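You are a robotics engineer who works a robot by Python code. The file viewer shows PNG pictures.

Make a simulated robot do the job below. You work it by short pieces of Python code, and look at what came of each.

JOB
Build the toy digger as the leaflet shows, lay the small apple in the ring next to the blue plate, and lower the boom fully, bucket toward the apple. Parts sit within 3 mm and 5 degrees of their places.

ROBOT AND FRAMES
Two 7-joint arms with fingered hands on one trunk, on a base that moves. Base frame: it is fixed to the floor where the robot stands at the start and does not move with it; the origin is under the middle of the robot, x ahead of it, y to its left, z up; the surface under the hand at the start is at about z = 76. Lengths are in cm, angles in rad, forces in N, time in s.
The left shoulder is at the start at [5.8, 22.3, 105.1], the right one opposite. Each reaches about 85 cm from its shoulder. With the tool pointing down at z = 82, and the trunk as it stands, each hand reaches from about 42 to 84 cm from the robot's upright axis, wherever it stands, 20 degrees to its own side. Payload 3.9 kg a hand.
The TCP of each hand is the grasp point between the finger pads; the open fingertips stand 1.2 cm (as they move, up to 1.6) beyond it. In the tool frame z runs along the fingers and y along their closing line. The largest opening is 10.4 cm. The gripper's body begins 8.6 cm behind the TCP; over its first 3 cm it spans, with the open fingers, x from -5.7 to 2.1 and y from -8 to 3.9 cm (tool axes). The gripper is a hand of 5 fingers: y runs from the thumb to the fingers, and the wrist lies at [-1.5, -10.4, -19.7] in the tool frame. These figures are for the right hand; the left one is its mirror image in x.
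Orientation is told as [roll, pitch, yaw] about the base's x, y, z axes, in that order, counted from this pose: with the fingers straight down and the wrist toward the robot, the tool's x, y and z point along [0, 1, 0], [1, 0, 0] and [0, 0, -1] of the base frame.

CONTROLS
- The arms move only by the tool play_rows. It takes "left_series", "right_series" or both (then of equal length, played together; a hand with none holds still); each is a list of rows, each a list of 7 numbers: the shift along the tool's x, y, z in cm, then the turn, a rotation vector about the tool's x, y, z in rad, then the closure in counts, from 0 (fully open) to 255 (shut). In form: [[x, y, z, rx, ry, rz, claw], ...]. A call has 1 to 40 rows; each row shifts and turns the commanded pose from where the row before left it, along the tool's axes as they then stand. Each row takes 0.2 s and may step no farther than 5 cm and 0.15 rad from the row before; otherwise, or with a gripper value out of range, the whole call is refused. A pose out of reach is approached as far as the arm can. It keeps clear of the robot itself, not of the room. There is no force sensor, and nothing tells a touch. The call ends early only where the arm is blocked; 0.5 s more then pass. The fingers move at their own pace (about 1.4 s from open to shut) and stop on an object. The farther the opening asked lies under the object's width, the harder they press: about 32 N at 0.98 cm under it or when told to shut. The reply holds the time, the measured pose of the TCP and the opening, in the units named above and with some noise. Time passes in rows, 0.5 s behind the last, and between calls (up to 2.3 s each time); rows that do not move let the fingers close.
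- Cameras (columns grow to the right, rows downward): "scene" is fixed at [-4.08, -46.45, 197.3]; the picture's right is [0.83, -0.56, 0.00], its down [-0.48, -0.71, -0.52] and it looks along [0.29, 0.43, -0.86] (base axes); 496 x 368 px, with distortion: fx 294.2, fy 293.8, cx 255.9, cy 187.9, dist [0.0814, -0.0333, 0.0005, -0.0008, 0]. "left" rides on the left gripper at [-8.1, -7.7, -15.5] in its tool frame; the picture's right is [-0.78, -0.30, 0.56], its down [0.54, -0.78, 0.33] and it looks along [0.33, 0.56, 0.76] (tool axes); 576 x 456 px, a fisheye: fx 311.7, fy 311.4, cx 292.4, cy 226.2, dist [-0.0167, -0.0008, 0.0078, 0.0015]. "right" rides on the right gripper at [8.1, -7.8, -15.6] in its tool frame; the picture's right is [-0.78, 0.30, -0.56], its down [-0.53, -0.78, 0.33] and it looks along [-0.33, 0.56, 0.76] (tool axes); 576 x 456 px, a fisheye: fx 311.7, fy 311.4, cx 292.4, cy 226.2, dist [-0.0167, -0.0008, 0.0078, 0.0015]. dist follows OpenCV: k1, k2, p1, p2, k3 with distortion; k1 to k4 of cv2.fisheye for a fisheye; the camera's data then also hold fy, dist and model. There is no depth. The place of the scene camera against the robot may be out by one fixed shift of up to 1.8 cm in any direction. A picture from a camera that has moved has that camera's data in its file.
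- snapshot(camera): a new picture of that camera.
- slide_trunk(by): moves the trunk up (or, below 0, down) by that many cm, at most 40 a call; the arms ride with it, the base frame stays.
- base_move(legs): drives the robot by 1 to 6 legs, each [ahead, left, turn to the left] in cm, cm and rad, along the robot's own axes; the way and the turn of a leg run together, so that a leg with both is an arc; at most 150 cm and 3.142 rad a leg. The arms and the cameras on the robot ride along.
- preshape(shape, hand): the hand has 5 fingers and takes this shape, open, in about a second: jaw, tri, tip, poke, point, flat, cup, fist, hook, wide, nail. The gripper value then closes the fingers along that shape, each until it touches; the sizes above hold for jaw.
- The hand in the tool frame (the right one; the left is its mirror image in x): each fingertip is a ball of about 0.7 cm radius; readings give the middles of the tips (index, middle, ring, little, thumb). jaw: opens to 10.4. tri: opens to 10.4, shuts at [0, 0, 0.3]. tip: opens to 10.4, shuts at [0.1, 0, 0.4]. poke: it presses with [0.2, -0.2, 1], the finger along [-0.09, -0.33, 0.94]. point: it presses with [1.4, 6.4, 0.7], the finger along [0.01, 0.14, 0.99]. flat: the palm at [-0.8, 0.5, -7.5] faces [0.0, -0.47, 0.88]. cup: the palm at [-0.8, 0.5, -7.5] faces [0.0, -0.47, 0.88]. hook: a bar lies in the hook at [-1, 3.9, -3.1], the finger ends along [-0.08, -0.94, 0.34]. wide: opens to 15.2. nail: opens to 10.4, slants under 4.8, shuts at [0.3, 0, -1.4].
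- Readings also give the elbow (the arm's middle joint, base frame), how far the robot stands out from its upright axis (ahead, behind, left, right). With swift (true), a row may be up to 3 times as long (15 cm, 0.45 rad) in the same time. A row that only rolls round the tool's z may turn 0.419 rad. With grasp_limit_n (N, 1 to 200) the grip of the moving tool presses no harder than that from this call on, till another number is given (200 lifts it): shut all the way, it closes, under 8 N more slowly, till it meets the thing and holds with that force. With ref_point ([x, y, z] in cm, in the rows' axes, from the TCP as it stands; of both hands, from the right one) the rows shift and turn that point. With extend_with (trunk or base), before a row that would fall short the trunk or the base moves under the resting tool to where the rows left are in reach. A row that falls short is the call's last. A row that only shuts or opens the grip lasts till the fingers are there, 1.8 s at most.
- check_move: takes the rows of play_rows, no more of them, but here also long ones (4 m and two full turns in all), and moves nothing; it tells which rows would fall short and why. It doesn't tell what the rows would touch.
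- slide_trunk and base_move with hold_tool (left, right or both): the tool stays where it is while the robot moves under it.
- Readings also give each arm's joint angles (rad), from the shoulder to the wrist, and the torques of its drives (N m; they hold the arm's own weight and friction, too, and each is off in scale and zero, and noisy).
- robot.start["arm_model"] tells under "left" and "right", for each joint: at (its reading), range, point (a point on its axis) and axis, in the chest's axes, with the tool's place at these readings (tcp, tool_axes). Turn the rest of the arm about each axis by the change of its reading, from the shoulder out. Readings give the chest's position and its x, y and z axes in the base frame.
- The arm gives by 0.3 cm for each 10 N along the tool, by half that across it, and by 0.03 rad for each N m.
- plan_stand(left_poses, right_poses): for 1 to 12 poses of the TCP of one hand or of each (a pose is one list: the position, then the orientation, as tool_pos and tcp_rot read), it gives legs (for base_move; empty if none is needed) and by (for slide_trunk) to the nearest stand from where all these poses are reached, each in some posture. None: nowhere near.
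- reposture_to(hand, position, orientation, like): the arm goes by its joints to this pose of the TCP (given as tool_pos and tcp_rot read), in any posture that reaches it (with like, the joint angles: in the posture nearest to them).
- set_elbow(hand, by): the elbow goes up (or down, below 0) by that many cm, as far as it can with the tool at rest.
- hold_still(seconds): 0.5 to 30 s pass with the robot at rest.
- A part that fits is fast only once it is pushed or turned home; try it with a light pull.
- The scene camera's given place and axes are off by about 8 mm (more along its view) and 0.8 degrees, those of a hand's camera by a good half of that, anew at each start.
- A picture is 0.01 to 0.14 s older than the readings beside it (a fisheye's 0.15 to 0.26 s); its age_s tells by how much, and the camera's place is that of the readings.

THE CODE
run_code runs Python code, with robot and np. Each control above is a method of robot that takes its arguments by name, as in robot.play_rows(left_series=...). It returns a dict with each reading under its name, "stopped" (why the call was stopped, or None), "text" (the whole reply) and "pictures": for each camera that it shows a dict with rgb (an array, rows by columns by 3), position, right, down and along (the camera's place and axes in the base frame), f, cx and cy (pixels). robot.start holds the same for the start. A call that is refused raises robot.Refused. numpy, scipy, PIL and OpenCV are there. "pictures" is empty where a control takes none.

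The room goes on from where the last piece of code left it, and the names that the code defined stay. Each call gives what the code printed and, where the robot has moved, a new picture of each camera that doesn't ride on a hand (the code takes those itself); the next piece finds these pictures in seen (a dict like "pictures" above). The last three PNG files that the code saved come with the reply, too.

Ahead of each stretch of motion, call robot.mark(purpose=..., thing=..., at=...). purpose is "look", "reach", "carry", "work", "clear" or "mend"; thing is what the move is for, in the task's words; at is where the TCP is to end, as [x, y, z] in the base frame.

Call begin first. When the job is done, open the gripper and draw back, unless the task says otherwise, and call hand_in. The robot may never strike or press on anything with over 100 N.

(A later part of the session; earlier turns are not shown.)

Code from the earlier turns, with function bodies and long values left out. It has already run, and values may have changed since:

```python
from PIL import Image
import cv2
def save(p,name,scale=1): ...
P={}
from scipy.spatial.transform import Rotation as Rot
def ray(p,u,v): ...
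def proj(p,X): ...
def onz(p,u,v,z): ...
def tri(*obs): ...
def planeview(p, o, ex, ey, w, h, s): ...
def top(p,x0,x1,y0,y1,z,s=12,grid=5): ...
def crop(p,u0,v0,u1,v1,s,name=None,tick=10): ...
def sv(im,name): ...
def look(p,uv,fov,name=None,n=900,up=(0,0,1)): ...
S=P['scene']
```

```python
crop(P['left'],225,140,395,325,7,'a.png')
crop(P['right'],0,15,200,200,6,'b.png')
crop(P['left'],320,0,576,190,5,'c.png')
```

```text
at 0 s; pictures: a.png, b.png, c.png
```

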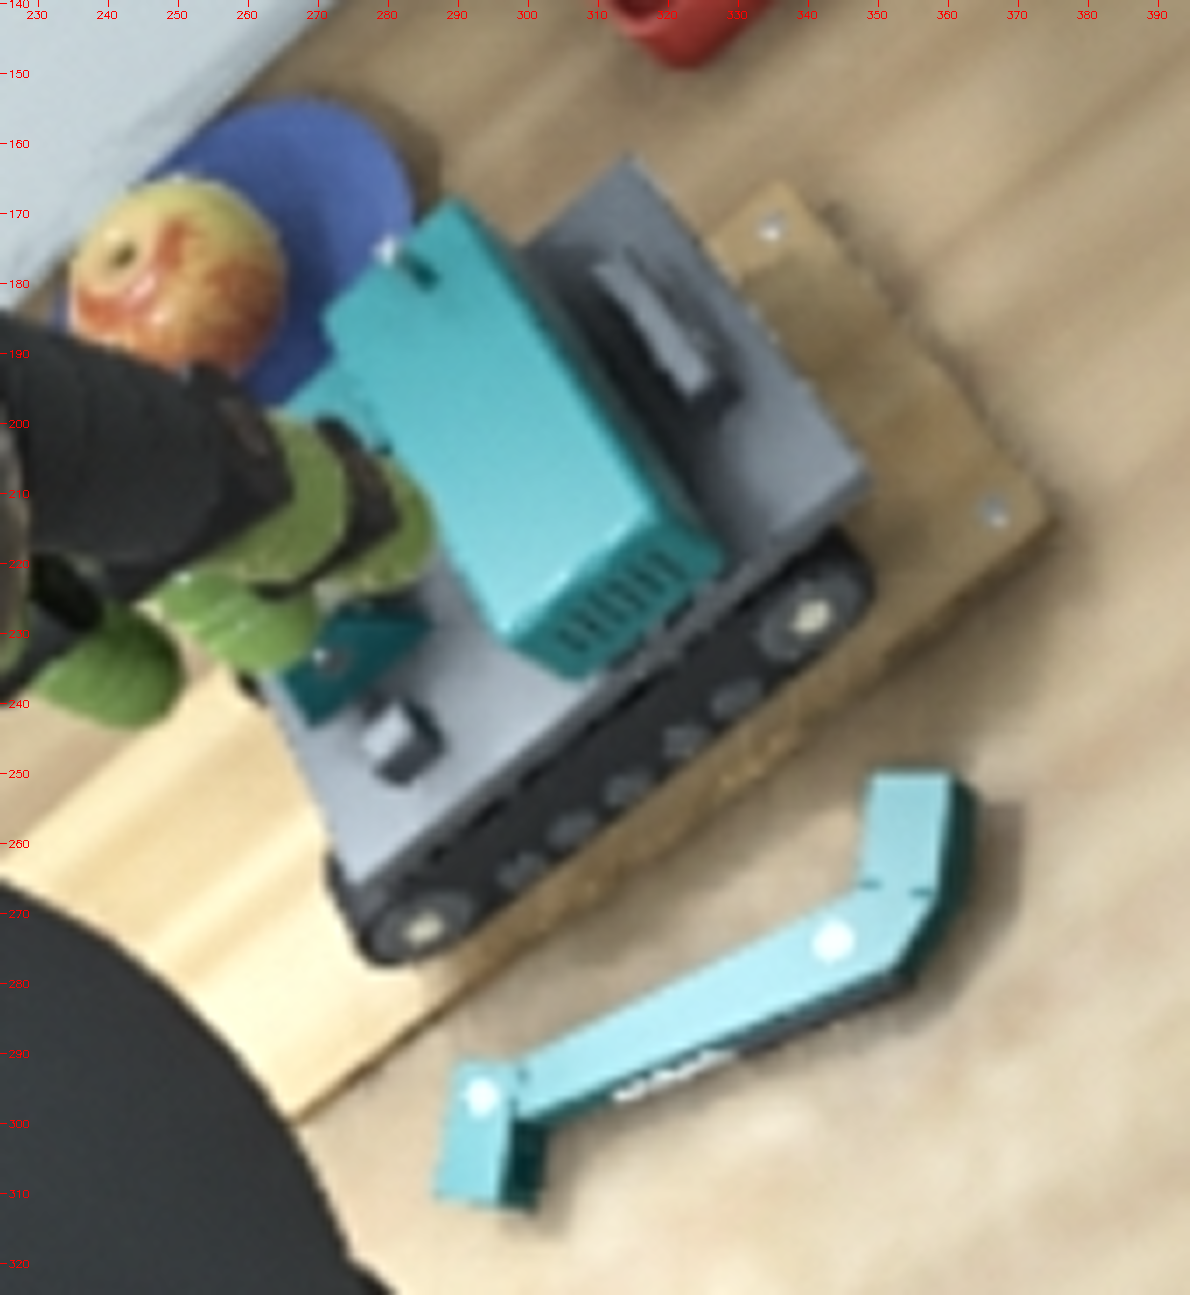

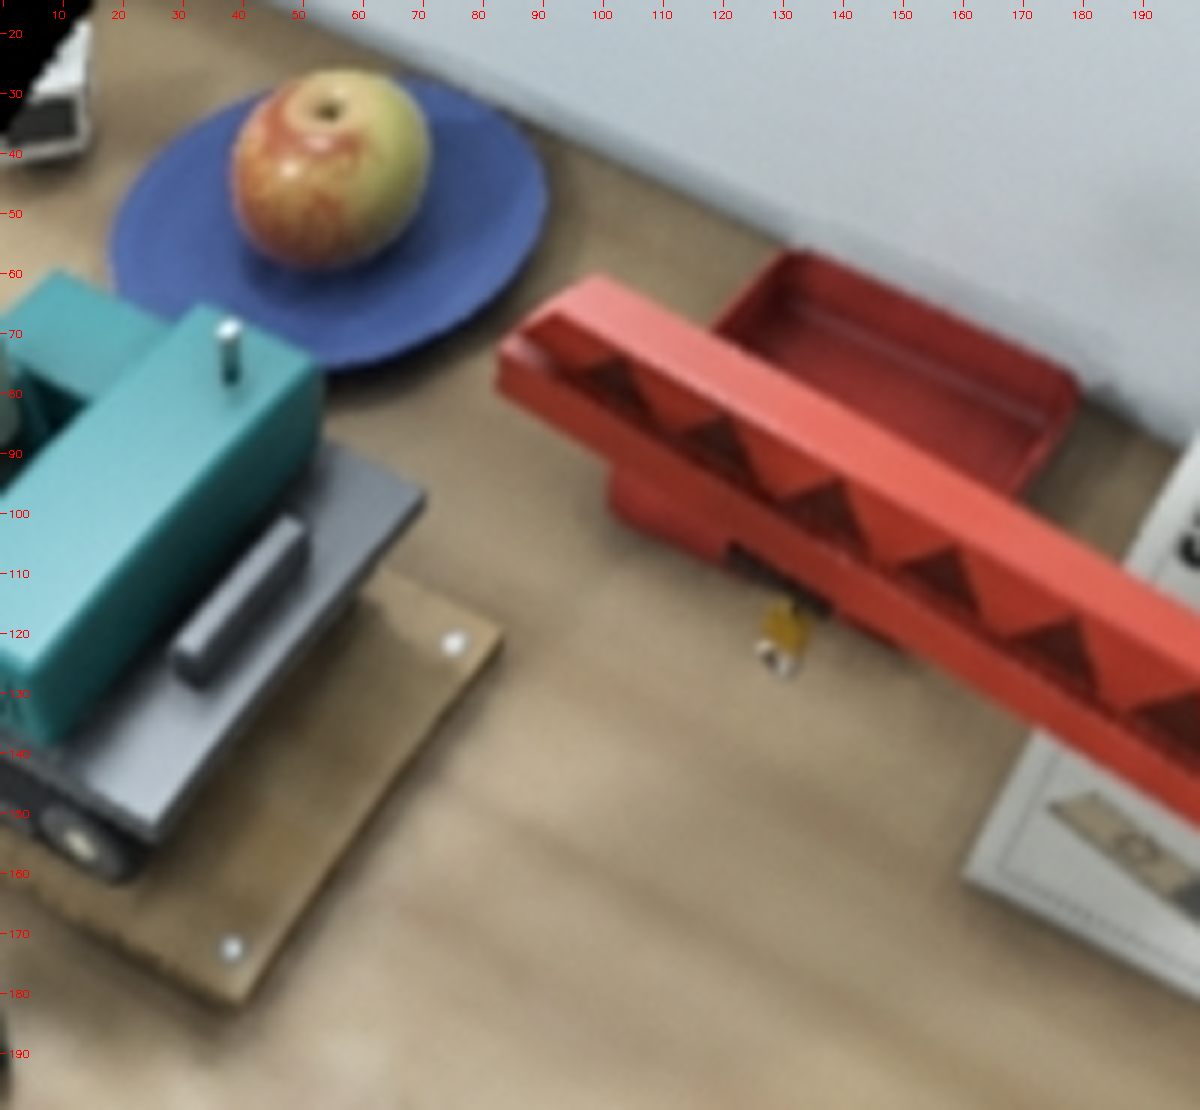

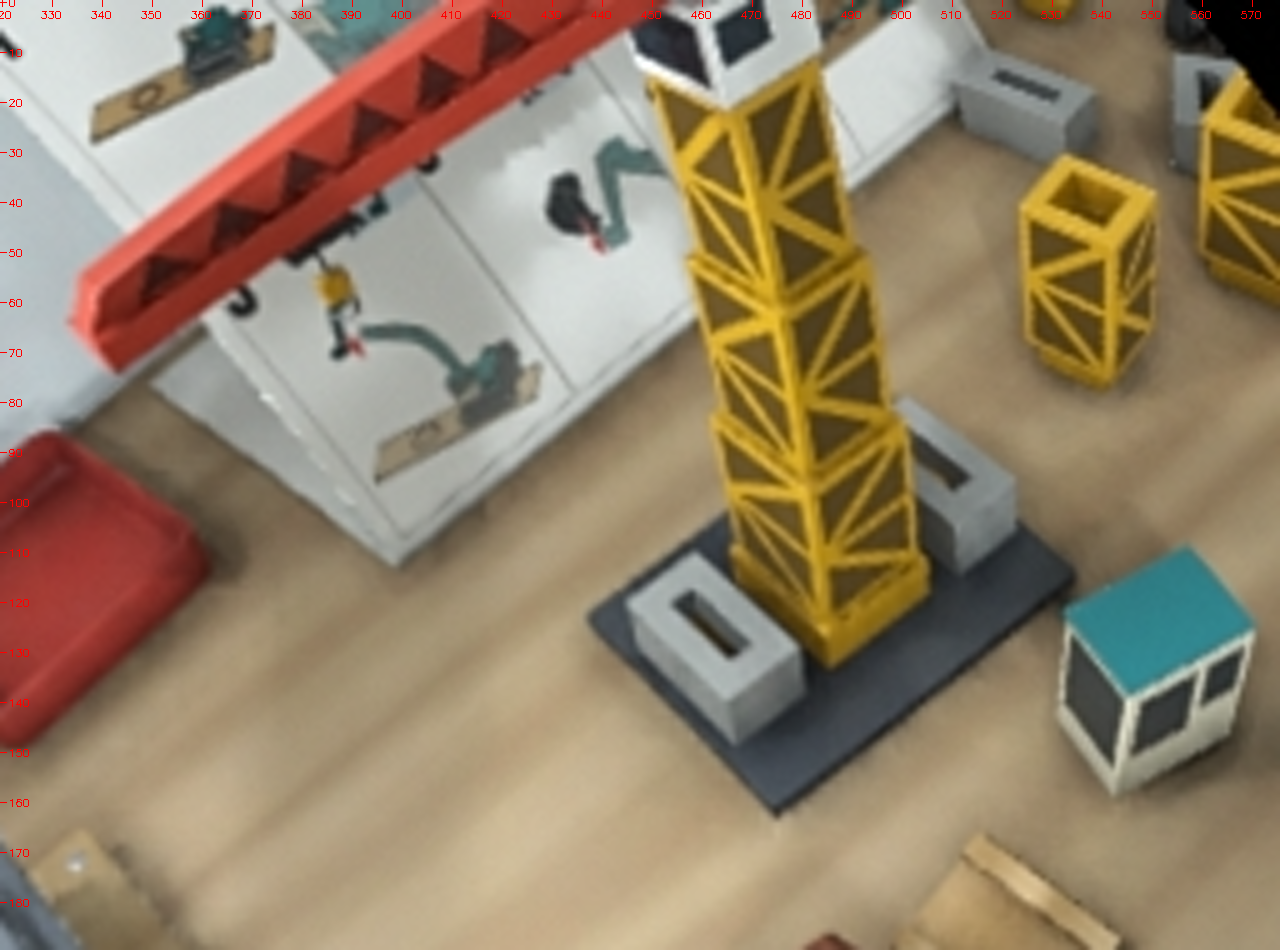

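```python
L0=P['left'];R0=P['right']
def c2(u0,v0,s): return lambda x,y:(u0+(x+.5)/s-.5,v0+(y+.5)/s-.5)
la=c2(225,140,7); rb=c2(0,15,6); lc=c2(320,0,5); r2=c2(0,0,2); l2=r2
pts={
'screw far':(la(771,229),rb(454,643)),
'screw near':(la(994,514),rb(232,947)),
'deck far rear':(la(628,154),rb(426,492)),
'deck near rear':(la(868,470),rb(155,825)),
'exhaust':(la(388,248),rb(229,328)),
'stem':(la(122,256),rb(329,110)),
'apple c':(la(178,285),rb(331,168)),
'hub':(la(813,618),rb(81,847)),
'hood far rear':(la(457,198),rb(318,352)),
'hood near rear':(la(648,512),rb(25,670)),
'jib tip':(lc(100,335),rb(500,345)),
'hook':(lc(334,285),rb(786,627)),
'leaflet bl':(lc(398,566),rb(965,877)),
'crane base':(lc(777,812),r2(254,521)),
'cab roof a':(lc(1130,695),r2(343,660)),
'cab roof b':(lc(1064,612),r2(371,622)),
'cab roof c':(lc(1187,545),r2(434,667)),
'cab roof d':(lc(1256,627),r2(411,707)),
}
for k,(a,b) in pts.items():
    X,e=tri((L0,*a),(R0,*b)); print(k,np.round(X,2),e)
```

```text
screw far [63.35 37.79 75.13] [array([1.1, 0.5]), array([ 0.1, -1.2])]
screw near [51.52 36.23 75.22] [array([1.8, 0.8]), array([ 0.1, -2. ])]
deck far rear [63.3  39.13 81.12] [array([0.9, 0.4]), array([ 0.1, -1. ])]
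deck near rear [50.8  37.46 81.22] [array([1.7, 0.8]), array([ 0.1, -2. ])]
exhaust [60.1  44.12 86.88] [array([0.5, 0.2]), array([ 0.1, -0.6])]
stem [72.67 54.67 81.37] [array([0.1, 0.1]), array([ 0. , -0.1])]
apple c [72.71 54.44 78.93] [array([0.2, 0.1]), array([ 0. , -0.2])]
hub [50.24 40.89 77.89] [array([2.2, 1. ]), array([ 0.1, -2.5])]
hood far rear [62.22 42.8  84.93] [array([-0.3, -0.2]), array([-0.1,  0.4])]
hood near rear [50.4  41.34 85.18] [array([2.1, 1. ]), array([ 0.1, -2.4])]
jib tip [ 52.51  26.96 102.35] [array([0.2, 0.1]), array([ 0. , -0.2])]
hook [54.09 21.21 98.49] [array([0.9, 0.4]), array([ 0.1, -1.1])]
leaflet bl [68.17 19.81 73.21] [array([1.1, 0.5]), array([ 0.1, -1.2])]
crane base [48.85 14.87 73.28] [array([2.4, 1. ]), array([-0.2, -2.8])]
cab roof a [41.94  4.26 79.09] [array([3.5, 1.1]), array([-0.7, -4.1])]
cab roof b [45.63  3.56 78.79] [array([4. , 1.2]), array([-0.8, -4.6])]
cab roof c [44.87 -2.25 78.76] [array([4.3, 1. ]), array([-1.1, -4.9])]
cab roof d [41.24 -1.86 78.56] [array([4.2, 1. ]), array([-1.2, -4.8])]
at 0 s; pictures: none, as the robot has not moved
```

```python
import time,pickle
R_REF=np.array([[0,1,0],[1,0,0],[0,0,-1.]]).T
def rpy2R(rpy): return Rot.from_euler('xyz',rpy).as_matrix()@R_REF
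def R2rpy(R): return Rot.from_matrix(R@R_REF.T).as_euler('xyz')
SH={}
def shot(c,name=None,n=4):
    rs=[robot.snapshot(camera=c) for _ in range(n)]
    ps=[r['pictures'][c] for r in rs]
    p=dict(ps[-1]); p['rgb']=np.clip(np.mean([q['rgb'].astype(float) for q in ps],0)+.5,0,255).astype(np.uint8)
    for k in ['position','right','down','along']: p[k]=np.mean([q[k] for q in ps],0)
    p['cam']=c; p['raw']={k:p[k].copy() for k in ['position','right','down','along']}
    p['r']={k:v for k,v in rs[-1].items() if k not in('pictures',)}
    p['all']=[{k:v for k,v in r.items() if k not in('pictures','text')} for r in rs]
    p['pp']=[q['position'] for q in ps]
    if name: SH[name]=p
    return p
a=shot('left','L0',8); b=shot('right','R0',8); s=shot('scene','S0',8)
print(a['r'].keys()); print(a['r']['text']); print(a['pp']); print([x.get('left_tool_pos') for x in a['all']])
print([x.get('time') for x in a['all']])
```

```text
dict_keys(['stopped', 'text', 'taken'])
taken
[array([ 24.38,  30.04, 122.09]), array([ 24.38,  30.04, 122.09]), array([ 24.38,  30.04, 122.09]), array([ 24.38,  30.04, 122.09]), array([ 24.38,  30.04, 122.09]), array([ 24.38,  30.04, 122.09]), array([ 24.38,  30.04, 122.09]), array([ 24.38,  30.04, 122.09])]
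[None, None, None, None, None, None, None, None]
[None, None, None, None, None, None, None, None]
at 0 s; pictures: none, as the robot has not moved
```

```python
print(np.std(a['rgb'].astype(float)-L0['rgb']),np.std(b['rgb'].astype(float)-R0['rgb']),np.std(s['rgb'].astype(float)-S['rgb']))
st=robot.start
for h,p in (('left',a),('right',b)):
    R=rpy2R(st[h+'_tcp_rot']);t=np.array(st[h+'_tool_pos'])
    print(h,R.T@(p['position']-t),R.T@p['right'],R.T@p['down'],R.T@p['along'])
L0=a;R0=b;S0=s
# leaflet plane: corners in right picture
bl=onz(R0,*rb(965,877),74.3); br=onz(R0,*r2(690,505),74.3); print(bl,br)
sc=c2(0,0,3)
print(tri((R0,*r2(506,14)),(S0,*sc(978,287))),tri((R0,*r2(875,298)),(S0,*sc(1217,450))))
for z in (104,106,108,110,112): print(onz(R0,*r2(578,306),z))
```

```text
1.7600330518621126 1.559911382299254 0.8722907686666462
left [ -8.02309199  -7.62199619 -15.46198464] [-0.77734022 -0.29512225  0.55567762] [ 0.53335607 -0.77753341  0.33306681] [0.33371727 0.55516732 0.76176666]
right [  8.083457    -7.84550608 -15.52648245] [-0.7768708   0.29594205 -0.55576811] [-0.53430286 -0.77676881  0.33318134] [-0.33311656  0.55586092  0.7616473 ]
[67.24859677 19.51070454 74.3       ] [ 74.45621474 -24.87817955  74.3       ]
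(array([ 80.89271908,  22.13001607, 103.44695561]), [array([-0.9, -6. ]), array([0.4, 2.3])]) (array([ 85.05667985, -18.92029626, 104.38273089]), [array([ 1. , -3.6]), array([-0.6,  1.8])])
[ 57.33095336   6.14226146 104.        ]
[ 55.18495302   6.71573427 106.        ]
[ 53.03895269   7.28920708 108.        ]
[ 50.89295236   7.86267988 110.        ]
[ 48.74695202   8.43615269 112.        ]
at 0 s; pictures: none, as the robot has not moved
```

```python
def sharpen(im,s,amt=1.0):
    f=im.astype(np.float32); return np.clip(f+amt*(f-cv2.GaussianBlur(f,(0,0),s)),0,255).astype(np.uint8)
BL=np.array([67.6,19.6,74.3]); ex=np.array([np.sin(np.radians(7)),-np.cos(np.radians(7)),0]); TL=np.array([80.9,21.2,103.2])
ey=(BL-TL); Hh=np.linalg.norm(ey); ey/=Hh
sv(sharpen(planeview(R0,TL-ex*1,ex,ey,45,Hh+1,32),5),'a.png')
sv(sharpen(planeview(L0,TL-ex*1,ex,ey,45,Hh+1,32),5),'b.png')
sv(sharpen(planeview(S0,TL-ex*3,ex,ey,45,Hh+1,32),10),'c.png')
```

```text
at 0 s; pictures: a.png, b.png, c.png
```

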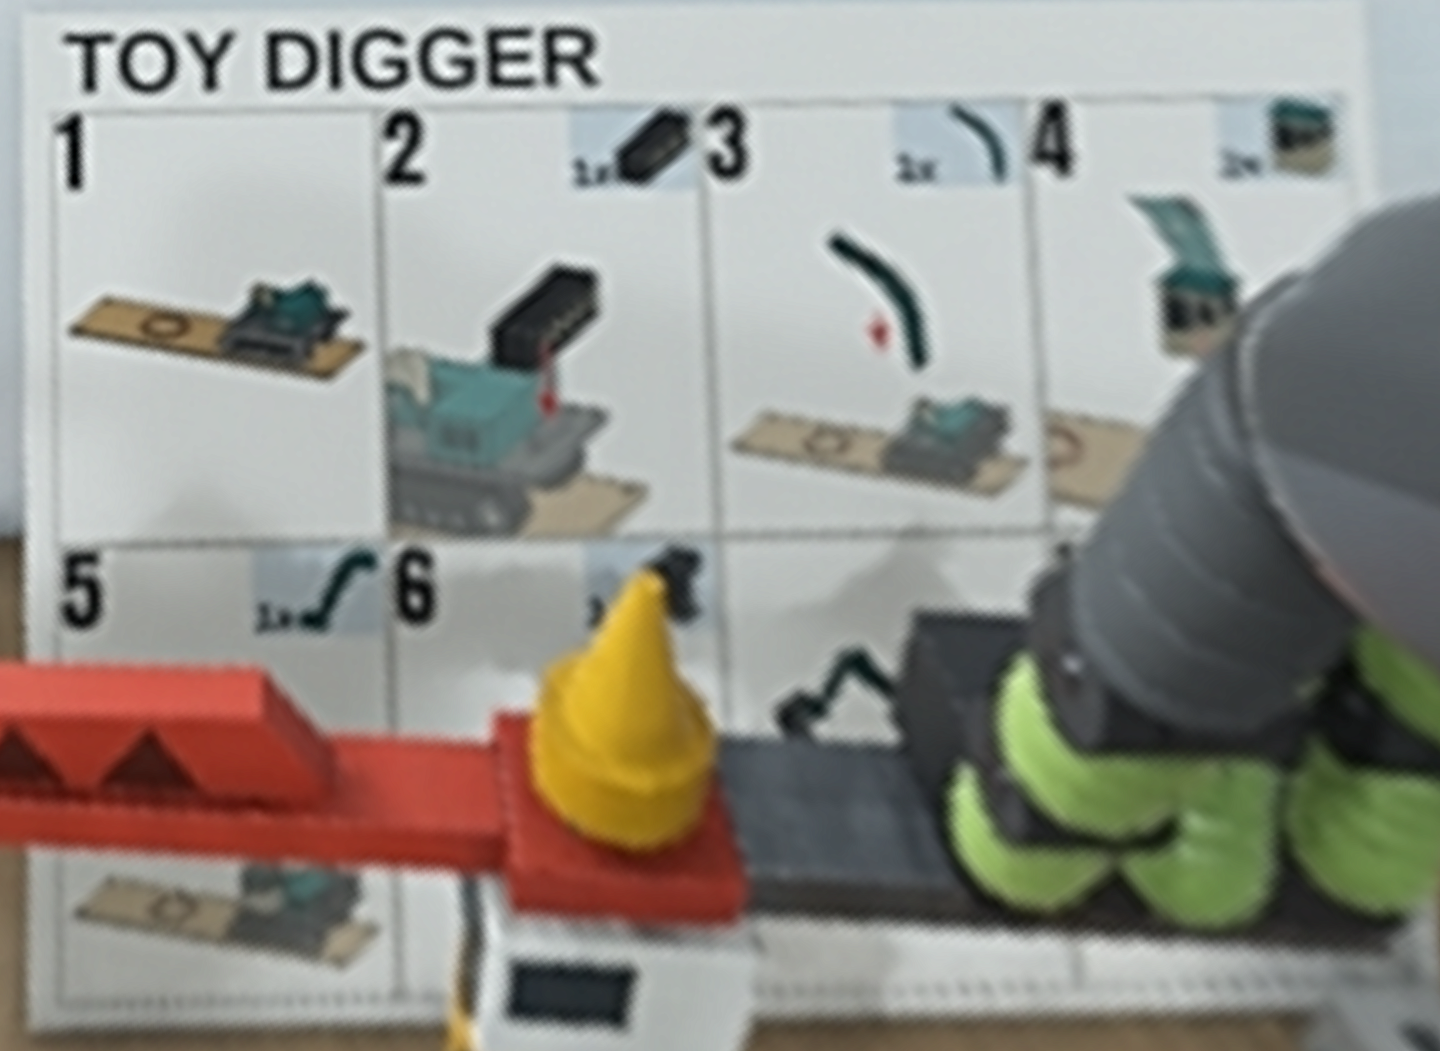

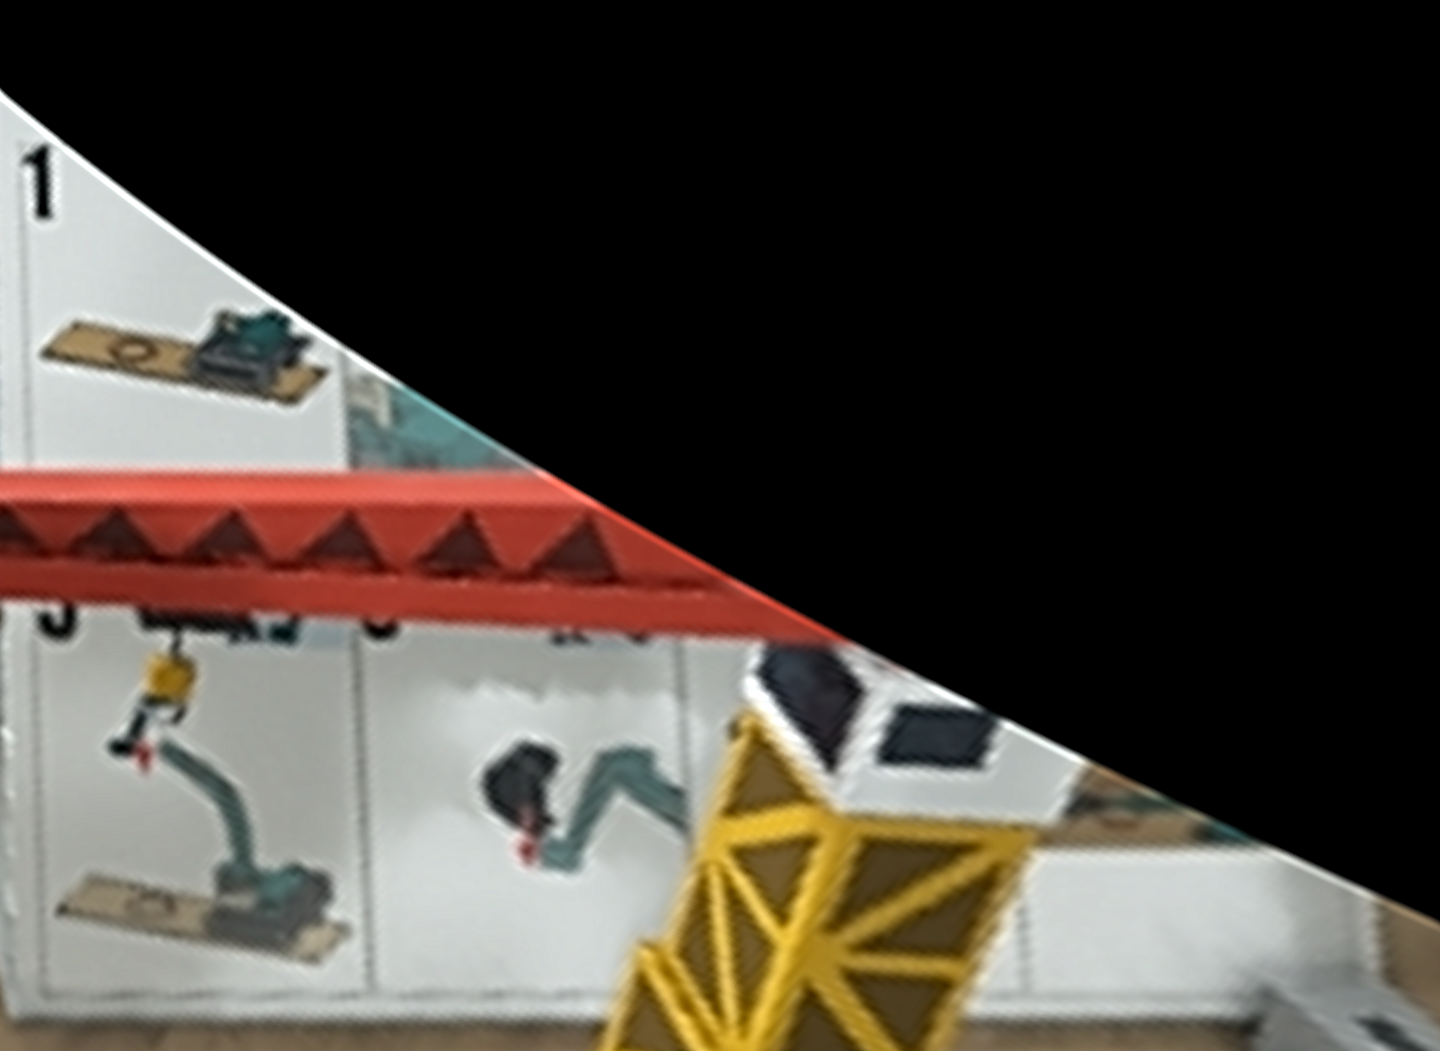

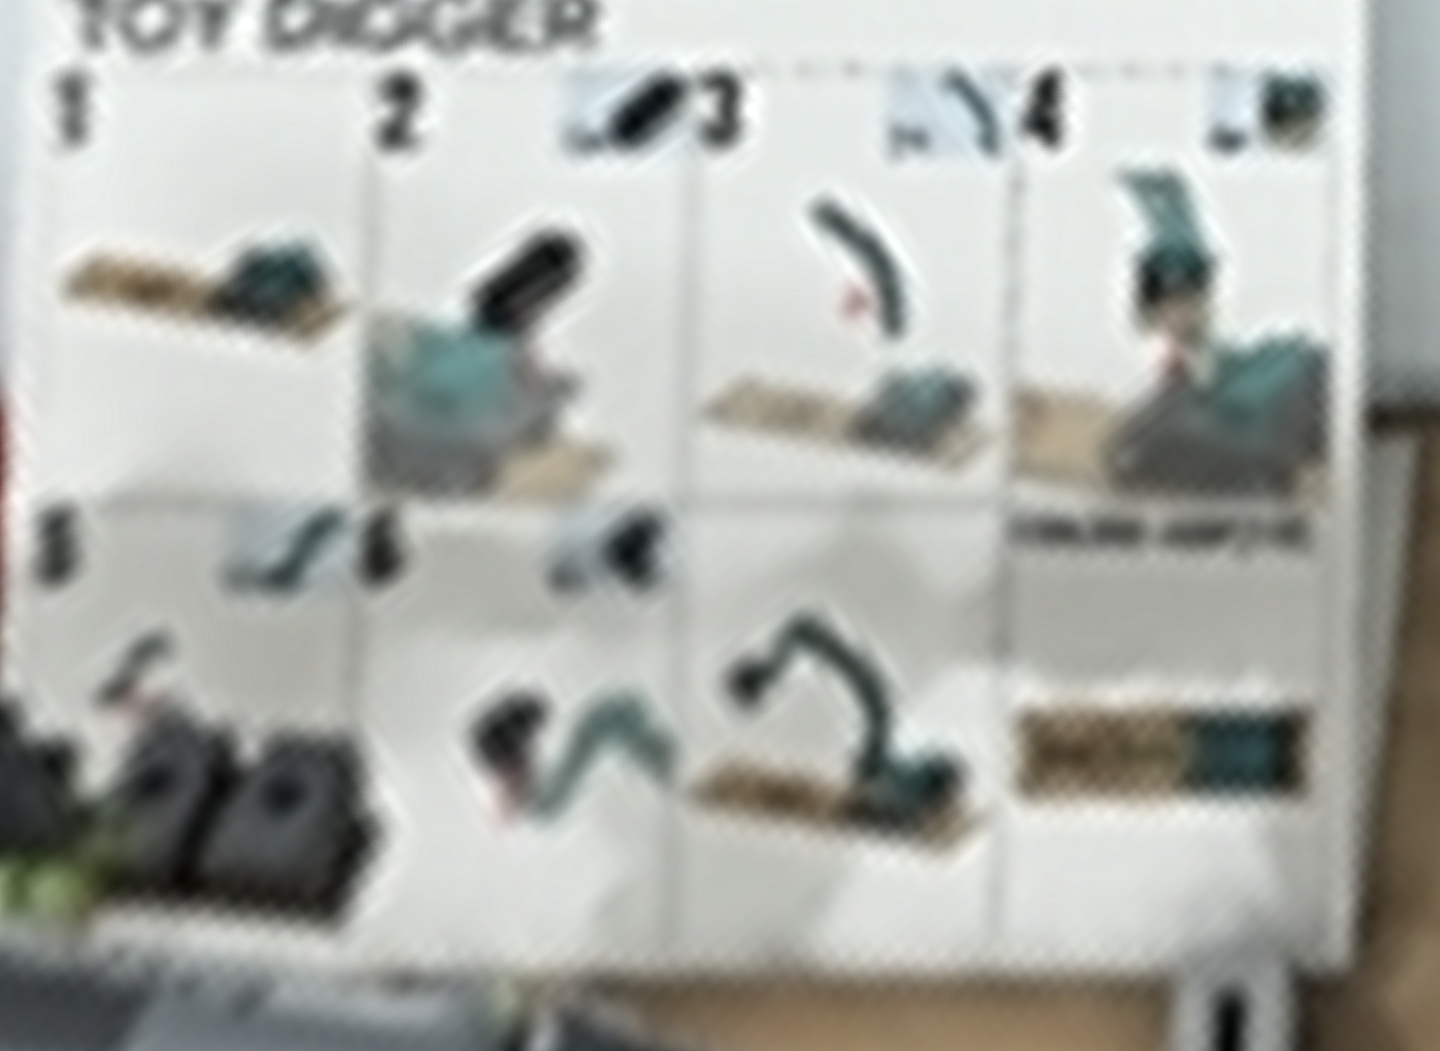

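```python
AM=st['arm_model']
def fk_chest(h,q):
    m=AM[h]; R=np.eye(3); t=np.zeros(3); pts=[];axs=[]
    for i in range(7):
        p=np.array(m['point'][i]);ax=np.array(m['axis'][i]);ax=ax/np.linalg.norm(ax)
        pts.append(R@p+t);axs.append(R@ax)
        Ri=Rot.from_rotvec(ax*(q[i]-m['at'][i])).as_matrix()
        t=t+R@(p-Ri@p);R=R@Ri
    return R@np.array(m['tcp'])+t, R@np.array(m['tool_axes']).T, np.array(pts),np.array(axs)
def chest(r): return np.array(r['chest position']),np.array(r['chest axes']).T
def fk(h,q,ch):
    p,R,pts,axs=fk_chest(h,q); return ch[0]+ch[1]@p, ch[1]@R, ch[0]+pts@ch[1].T, axs@ch[1].T
ST=dict(st)
for h in('left','right'):
    p,R,pts,_=fk(h,st[h+'_joint angles'],chest(st)); print(p,R2rpy(R),pts.round(1))
def ik(h,p,R,ch,q0,it=60,margin=0.03):
    rg=np.array(AM[h]['range']);q=np.array(q0,float)
    for _ in range(it):
        pp,RR,pts,axs=fk(h,q,ch)
        e=np.r_[(p-pp)/30,Rot.from_matrix(R@RR.T).as_rotvec()]
        if np.linalg.norm(e)<1e-4: break
        J=np.vstack([np.cross(axs,pp-pts).T/30,axs.T])
        free=np.ones(7,bool)
        for k in range(3):
            Jf=J*free; dq=Jf.T@np.linalg.solve(Jf@Jf.T+1e-3*np.eye(6),e)
            bad=((q<=rg[:,0]+margin+1e-6)&(dq<0))|((q>=rg[:,1]-margin-1e-6)&(dq>0))
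            if not bad.any(): break
            free&=~bad
        dq*=min(1,0.4/max(np.abs(dq).max(),1e-9)); q=np.clip(q+dq,rg[:,0]+margin,rg[:,1]-margin)
    return q,np.linalg.norm(e)
def marg(h,q):
    rg=np.array(AM[h]['range']); return np.minimum(q-rg[:,0],rg[:,1]-q)
def draw(p,X,u0,v0,s,im,col=(255,0,0),r=3):
    for uv in np.atleast_2d(proj(p,np.array(X))):
        cv2.circle(im,(int(round((uv[0]-u0+.5)*s-.5)),int(round((uv[1]-v0+.5)*s-.5))),r,col,1 if r>3 else -1)
for h,p,box,n in (('left',L0,(200,170,360,400),'a.png'),('right',R0,(230,170,400,420),'b.png')):
    R=rpy2R(st[h+'_tcp_rot']);t=np.array(st[h+'_tool_pos'])
    im=crop(p,*box,5)
    for f in st[h+'_fingertips']:
        X=t+R@np.array(f); draw(p,X,box[0],box[1],5,im); draw(p,X,box[0],box[1],5,im,r=int(5*311*0.7/np.linalg.norm(X-p['position'])))
    sv(im,n)
```

```text
[ 31.85431126  37.83776781 106.85587643] [ 1.63411684e-03 -7.85830921e-04 -6.58807188e-05] [[  5.8  15.4 105. ]
 [  5.8  22.3 105. ]
 [  5.9  32.1 104.5]
 [  7.2  55.1 105. ]
 [ 12.2  51.2 112.5]
 [ 21.4  39.3 126.6]
 [ 24.7  39.3 122.2]]
[ 43.40946858   3.60403615 108.71288958] [0.00075141 0.00222905 0.00014255] [[  5.8 -15.4 105. ]
 [  5.8 -22.3 105. ]
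 [ 14.8 -24.  108.7]
 [ 35.7 -26.2 117.9]
 [ 36.1 -17.2 121.9]
 [ 33.    2.1 128.5]
 [ 36.3   2.1 124.1]]
at 0 s; pictures: a.png, b.png
```

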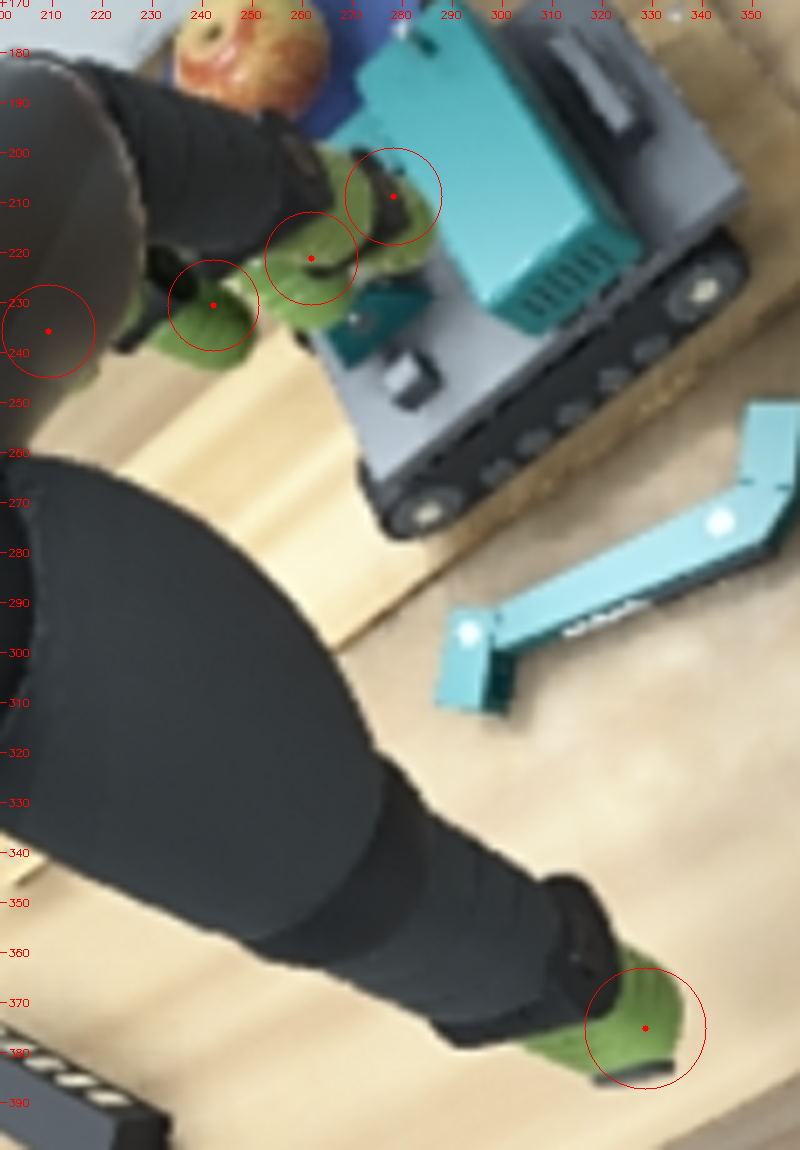

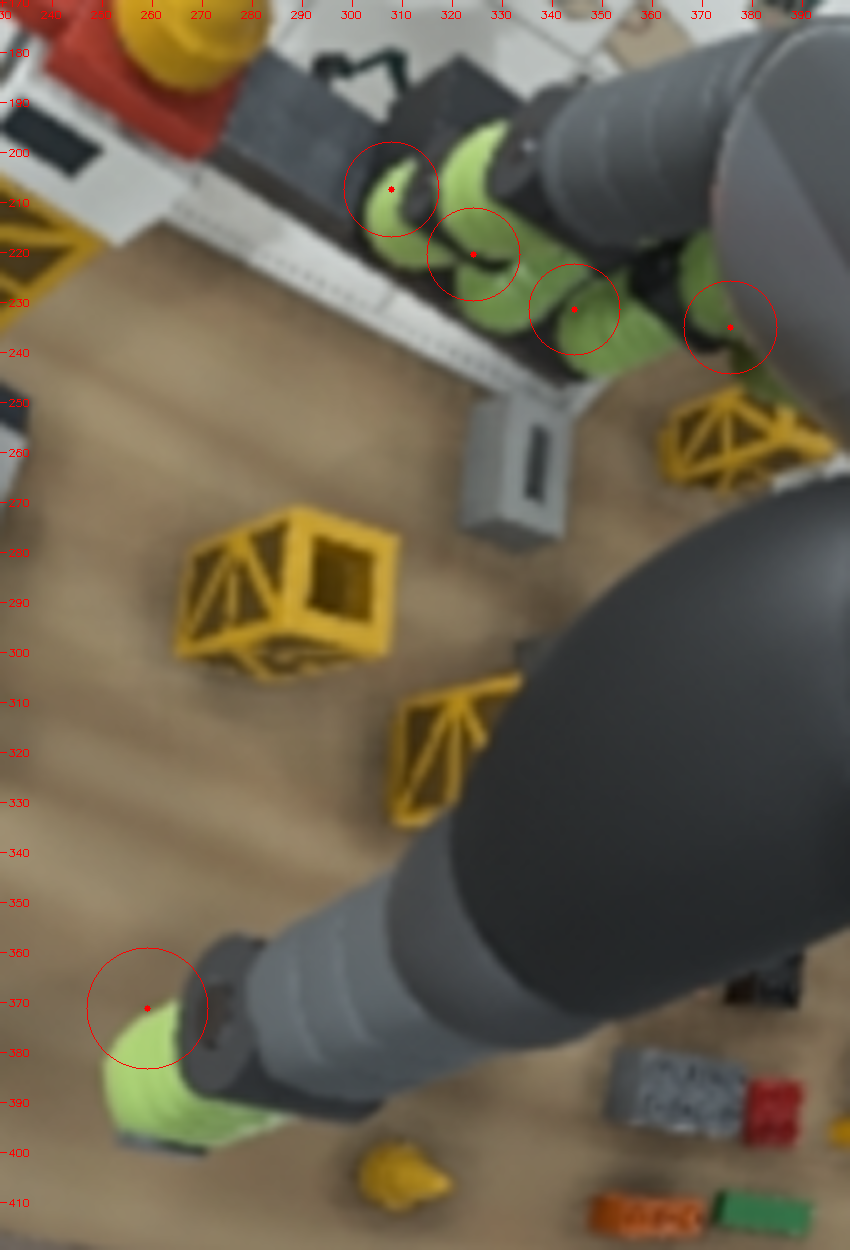

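```python
TH=np.radians(7); RT=Rot.from_euler('z',TH).as_matrix()
def W(u,v,z): return RT@np.array([u,v,z],float)
def T(X): return np.asarray(X)@RT
def upd(r):
    ST.update({k:v for k,v in r.items() if k not in('pictures','text')}); 
    return r
def brief(r,hs=('left','right')):
    print('t',r.get('time'),'stopped',r.get('stopped'),'base',r.get('robot x, y, heading'),'chest',r.get('chest position'))
    for h in hs:
        if h+'_tool_pos' in r:
            print(h,'T',T(r[h+'_tool_pos']).round(2),'rpyT',np.degrees(R2rpy(RT.T@rpy2R(r[h+'_tcp_rot']))).round(1),'open',r[h+'_opening'],'q',r[h+'_joint angles'],'elbT',T(r[h+'_elbow']).round(0))
def leg_to(u,v,head=TH):
    x,y,th=ST['robot x, y, heading']; d=W(u,v,0)[:2]-[x,y]; dth=head-th
    a=th+dth/2; c,s=np.cos(a),np.sin(a); k=1 if abs(dth)<1e-6 else (dth/2)/np.sin(dth/2)
    return [float((c*d[0]+s*d[1])*k),float((-s*d[0]+c*d[1])*k),float(dth)]
def shot(c,name=None,n=4):
    ps=[robot.snapshot(camera=c)['pictures'][c] for _ in range(n)]
    p=dict(ps[-1]); p['rgb']=np.clip(np.mean([q['rgb'].astype(float) for q in ps],0)+.5,0,255).astype(np.uint8)
    p['cam']=c; p['raw']={k:np.array(p[k]).copy() for k in ['position','right','down','along']}
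    p['st']=dict(ST)
    if name: SH[name]=p
    if 'applycal' in globals(): applycal(p)
    return p
for k in SH: SH[k]['st']=dict(ST)
robot.mark(purpose='reach',thing='counterweight',at=[36,84,78])
lg=leg_to(2,62); print(lg)
r=upd(robot.base_move(legs=[lg])); brief(r); print(r['text'])
L1=shot('left','L1');R1=shot('right','R1');S1=shot('scene','S1')
save(L1,'a.png',2);save(R1,'b.png',2);save(S1,'c.png',3)
```

```text
[-1.7909032307530732, 62.32014906861597, 0.12017304763960307]
t 4.0 stopped None base [-5.86, 62.41, 0.127] chest [-3.78, 62.52, 105.76]
left T [ 33.71 100.43 106.73] rpyT [-0.1  0.1  0.3] open 10.37 q [0.318, 1.522, 0.815, 2.225, 1.733, -1.85, 0.646] elbT [  9. 118. 105.]
right T [ 45.43  66.25 108.72] rpyT [-0.   0.3  0.2] open 10.35 q [2.122, 0.178, -1.203, 1.754, -1.778, 1.923, -1.649] elbT [ 38.  36. 118.]
time: 4.0
left_tool_pos: [21.22, 103.79, 106.73]
left_tcp_rot: [-0.001, 0.002, 0.127]
left_opening: 10.37
left_shape: jaw
left_fingertips: [[-0.57, 5.83, 0.31], [1.06, 5.87, 0.41], [2.73, 5.99, 0.09], [4.31, 5.75, -1.9], [-0.03, -5.91, 0.19]]
left_joint angles: [0.318, 1.522, 0.815, 2.225, 1.733, -1.85, 0.646]
left_joint torques: [3.79, 11.82, 4.16, -2.4, -0.56, 0.38, 0.08]
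left_elbow: [-5.58, 117.76, 105.04]
right_tool_pos: [37.02, 71.29, 108.72]
right_tcp_rot: [0.0, 0.005, 0.125]
right_opening: 10.35
right_shape: jaw
right_fingertips: [[0.55, 5.88, 0.34], [-1.13, 5.9, 0.46], [-2.82, 5.82, 0.01], [-4.28, 5.68, -1.89], [0.0, -5.84, 0.15]]
right_joint angles: [2.122, 0.178, -1.203, 1.754, -1.778, 1.923, -1.649]
right_joint torques: [14.16, -0.04, 5.4, -2.37, -0.85, 0.02, -0.06]
right_elbow: [33.1, 40.68, 117.99]
trunk travel left (down, up): [-17.5, 21.6]
robot x, y, heading: [-5.86, 62.41, 0.127]
stands out: [51.1, 42.4, 62.0, 32.3]
chest position: [-3.78, 62.52, 105.76]
chest axes: [[0.9781, 0.1236, -0.1673], [-0.1255, 0.9921, -0.0011], [0.1659, 0.0221, 0.9859]]
at 4 s; pictures: scene, a.png, b.png, c.png
```

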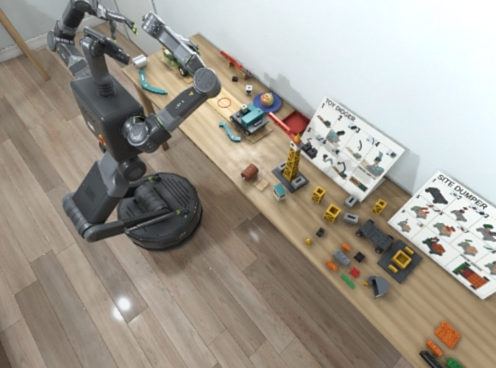

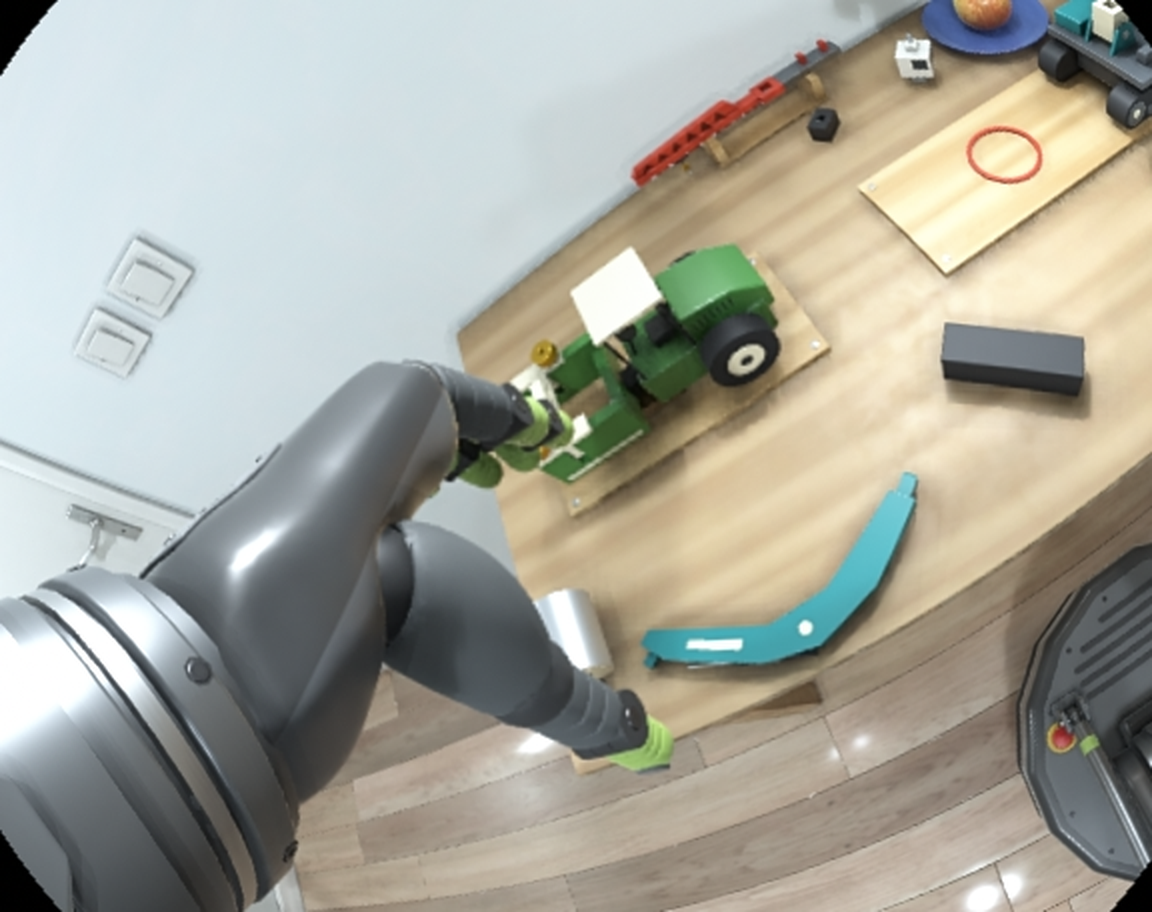

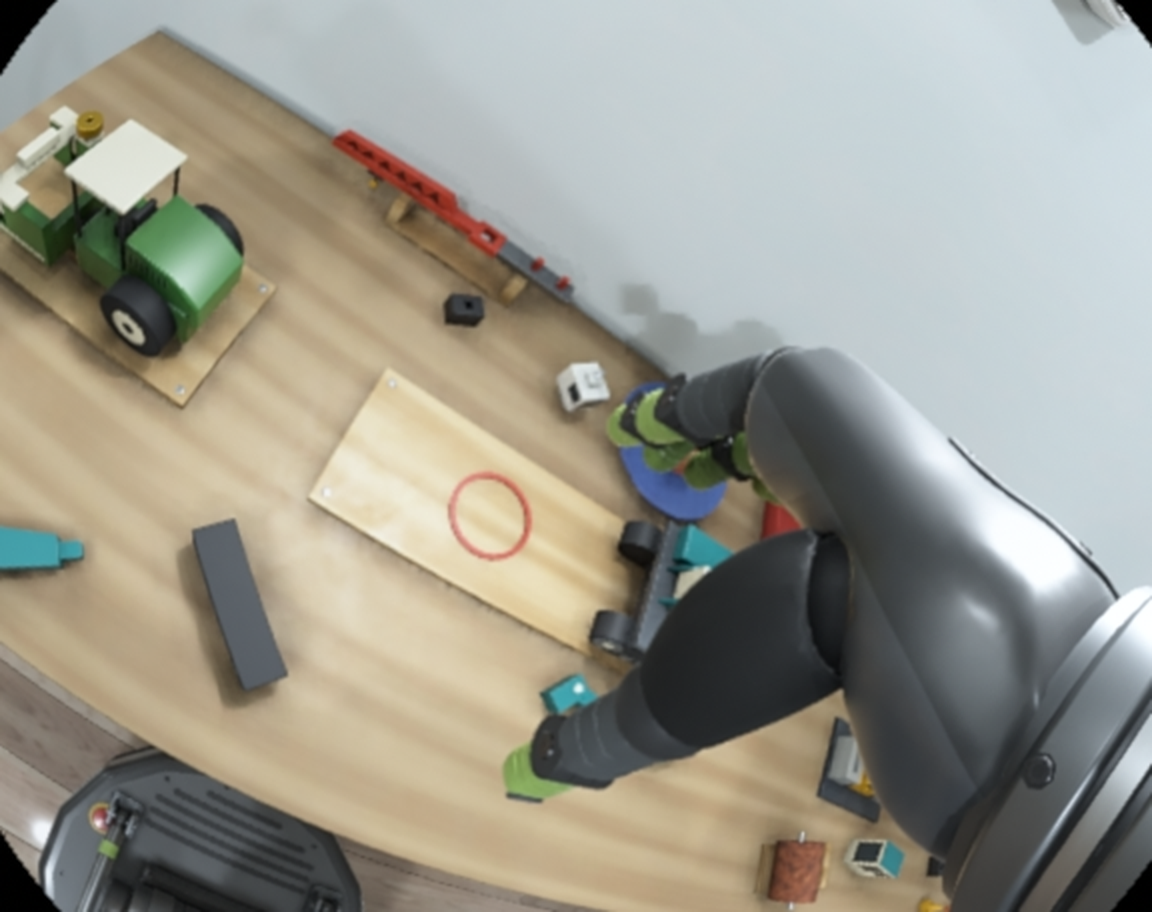

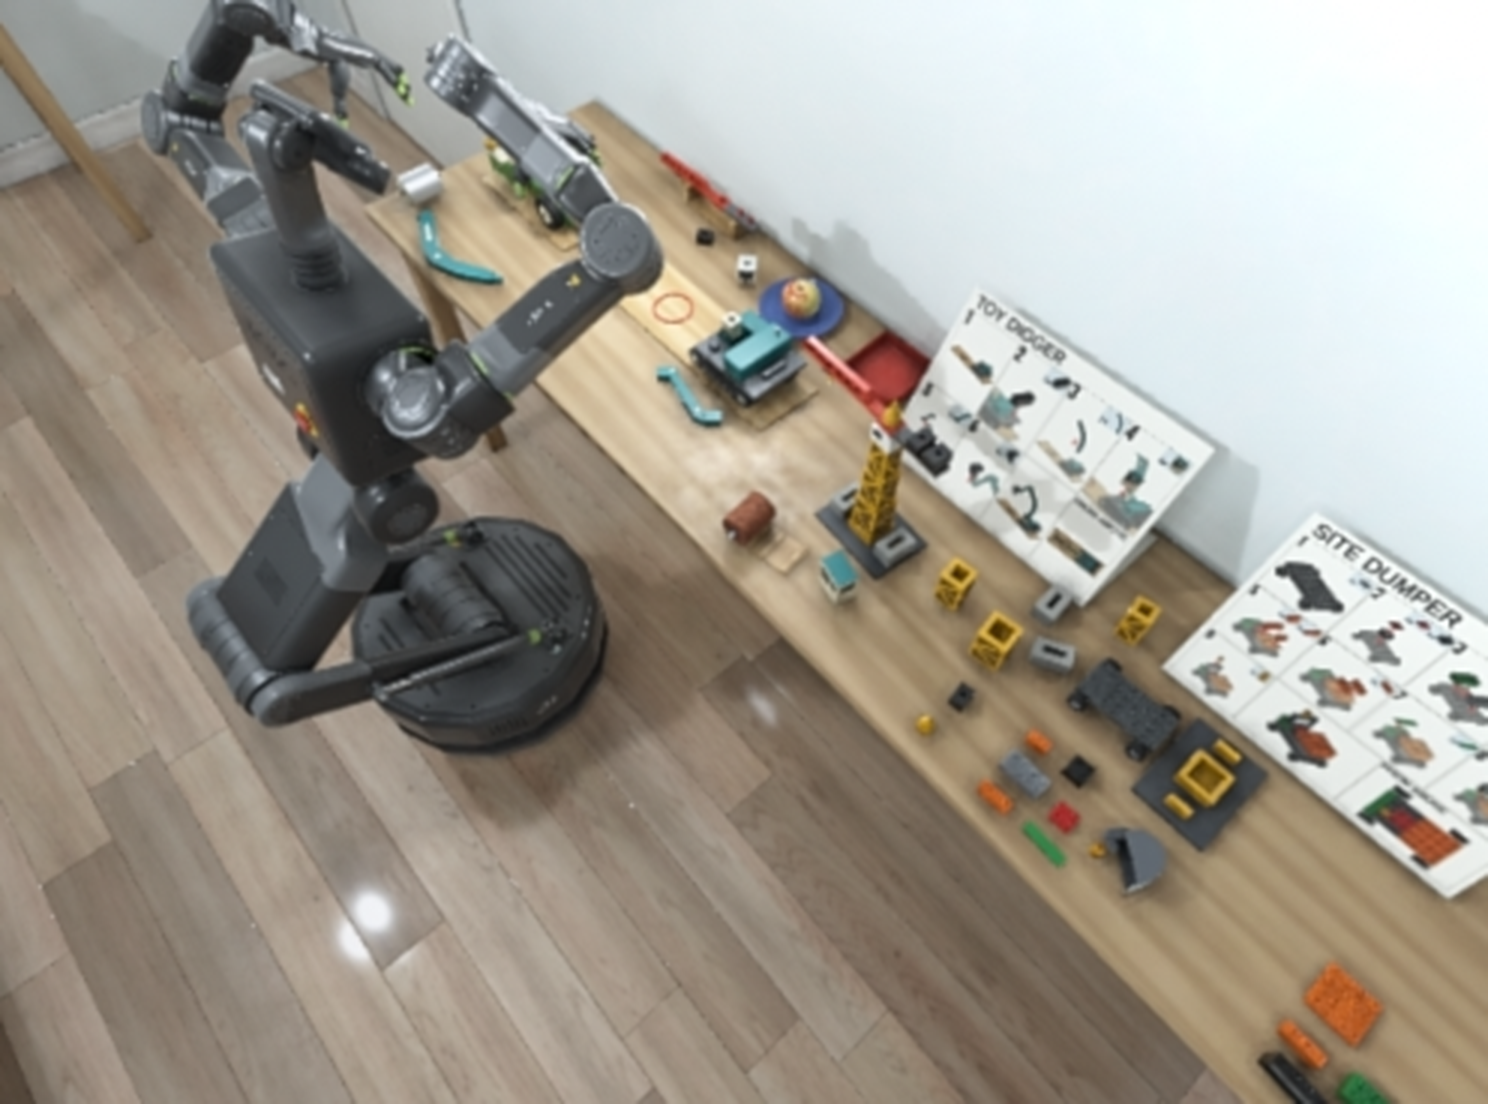

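```python
crop(L1,420,0,576,210,7,'a.png')
crop(R1,0,130,290,360,5,'b.png')
crop(L1,275,110,470,350,6,'c.png')
```

```text
at 4 s; pictures: a.png, b.png, c.png
```

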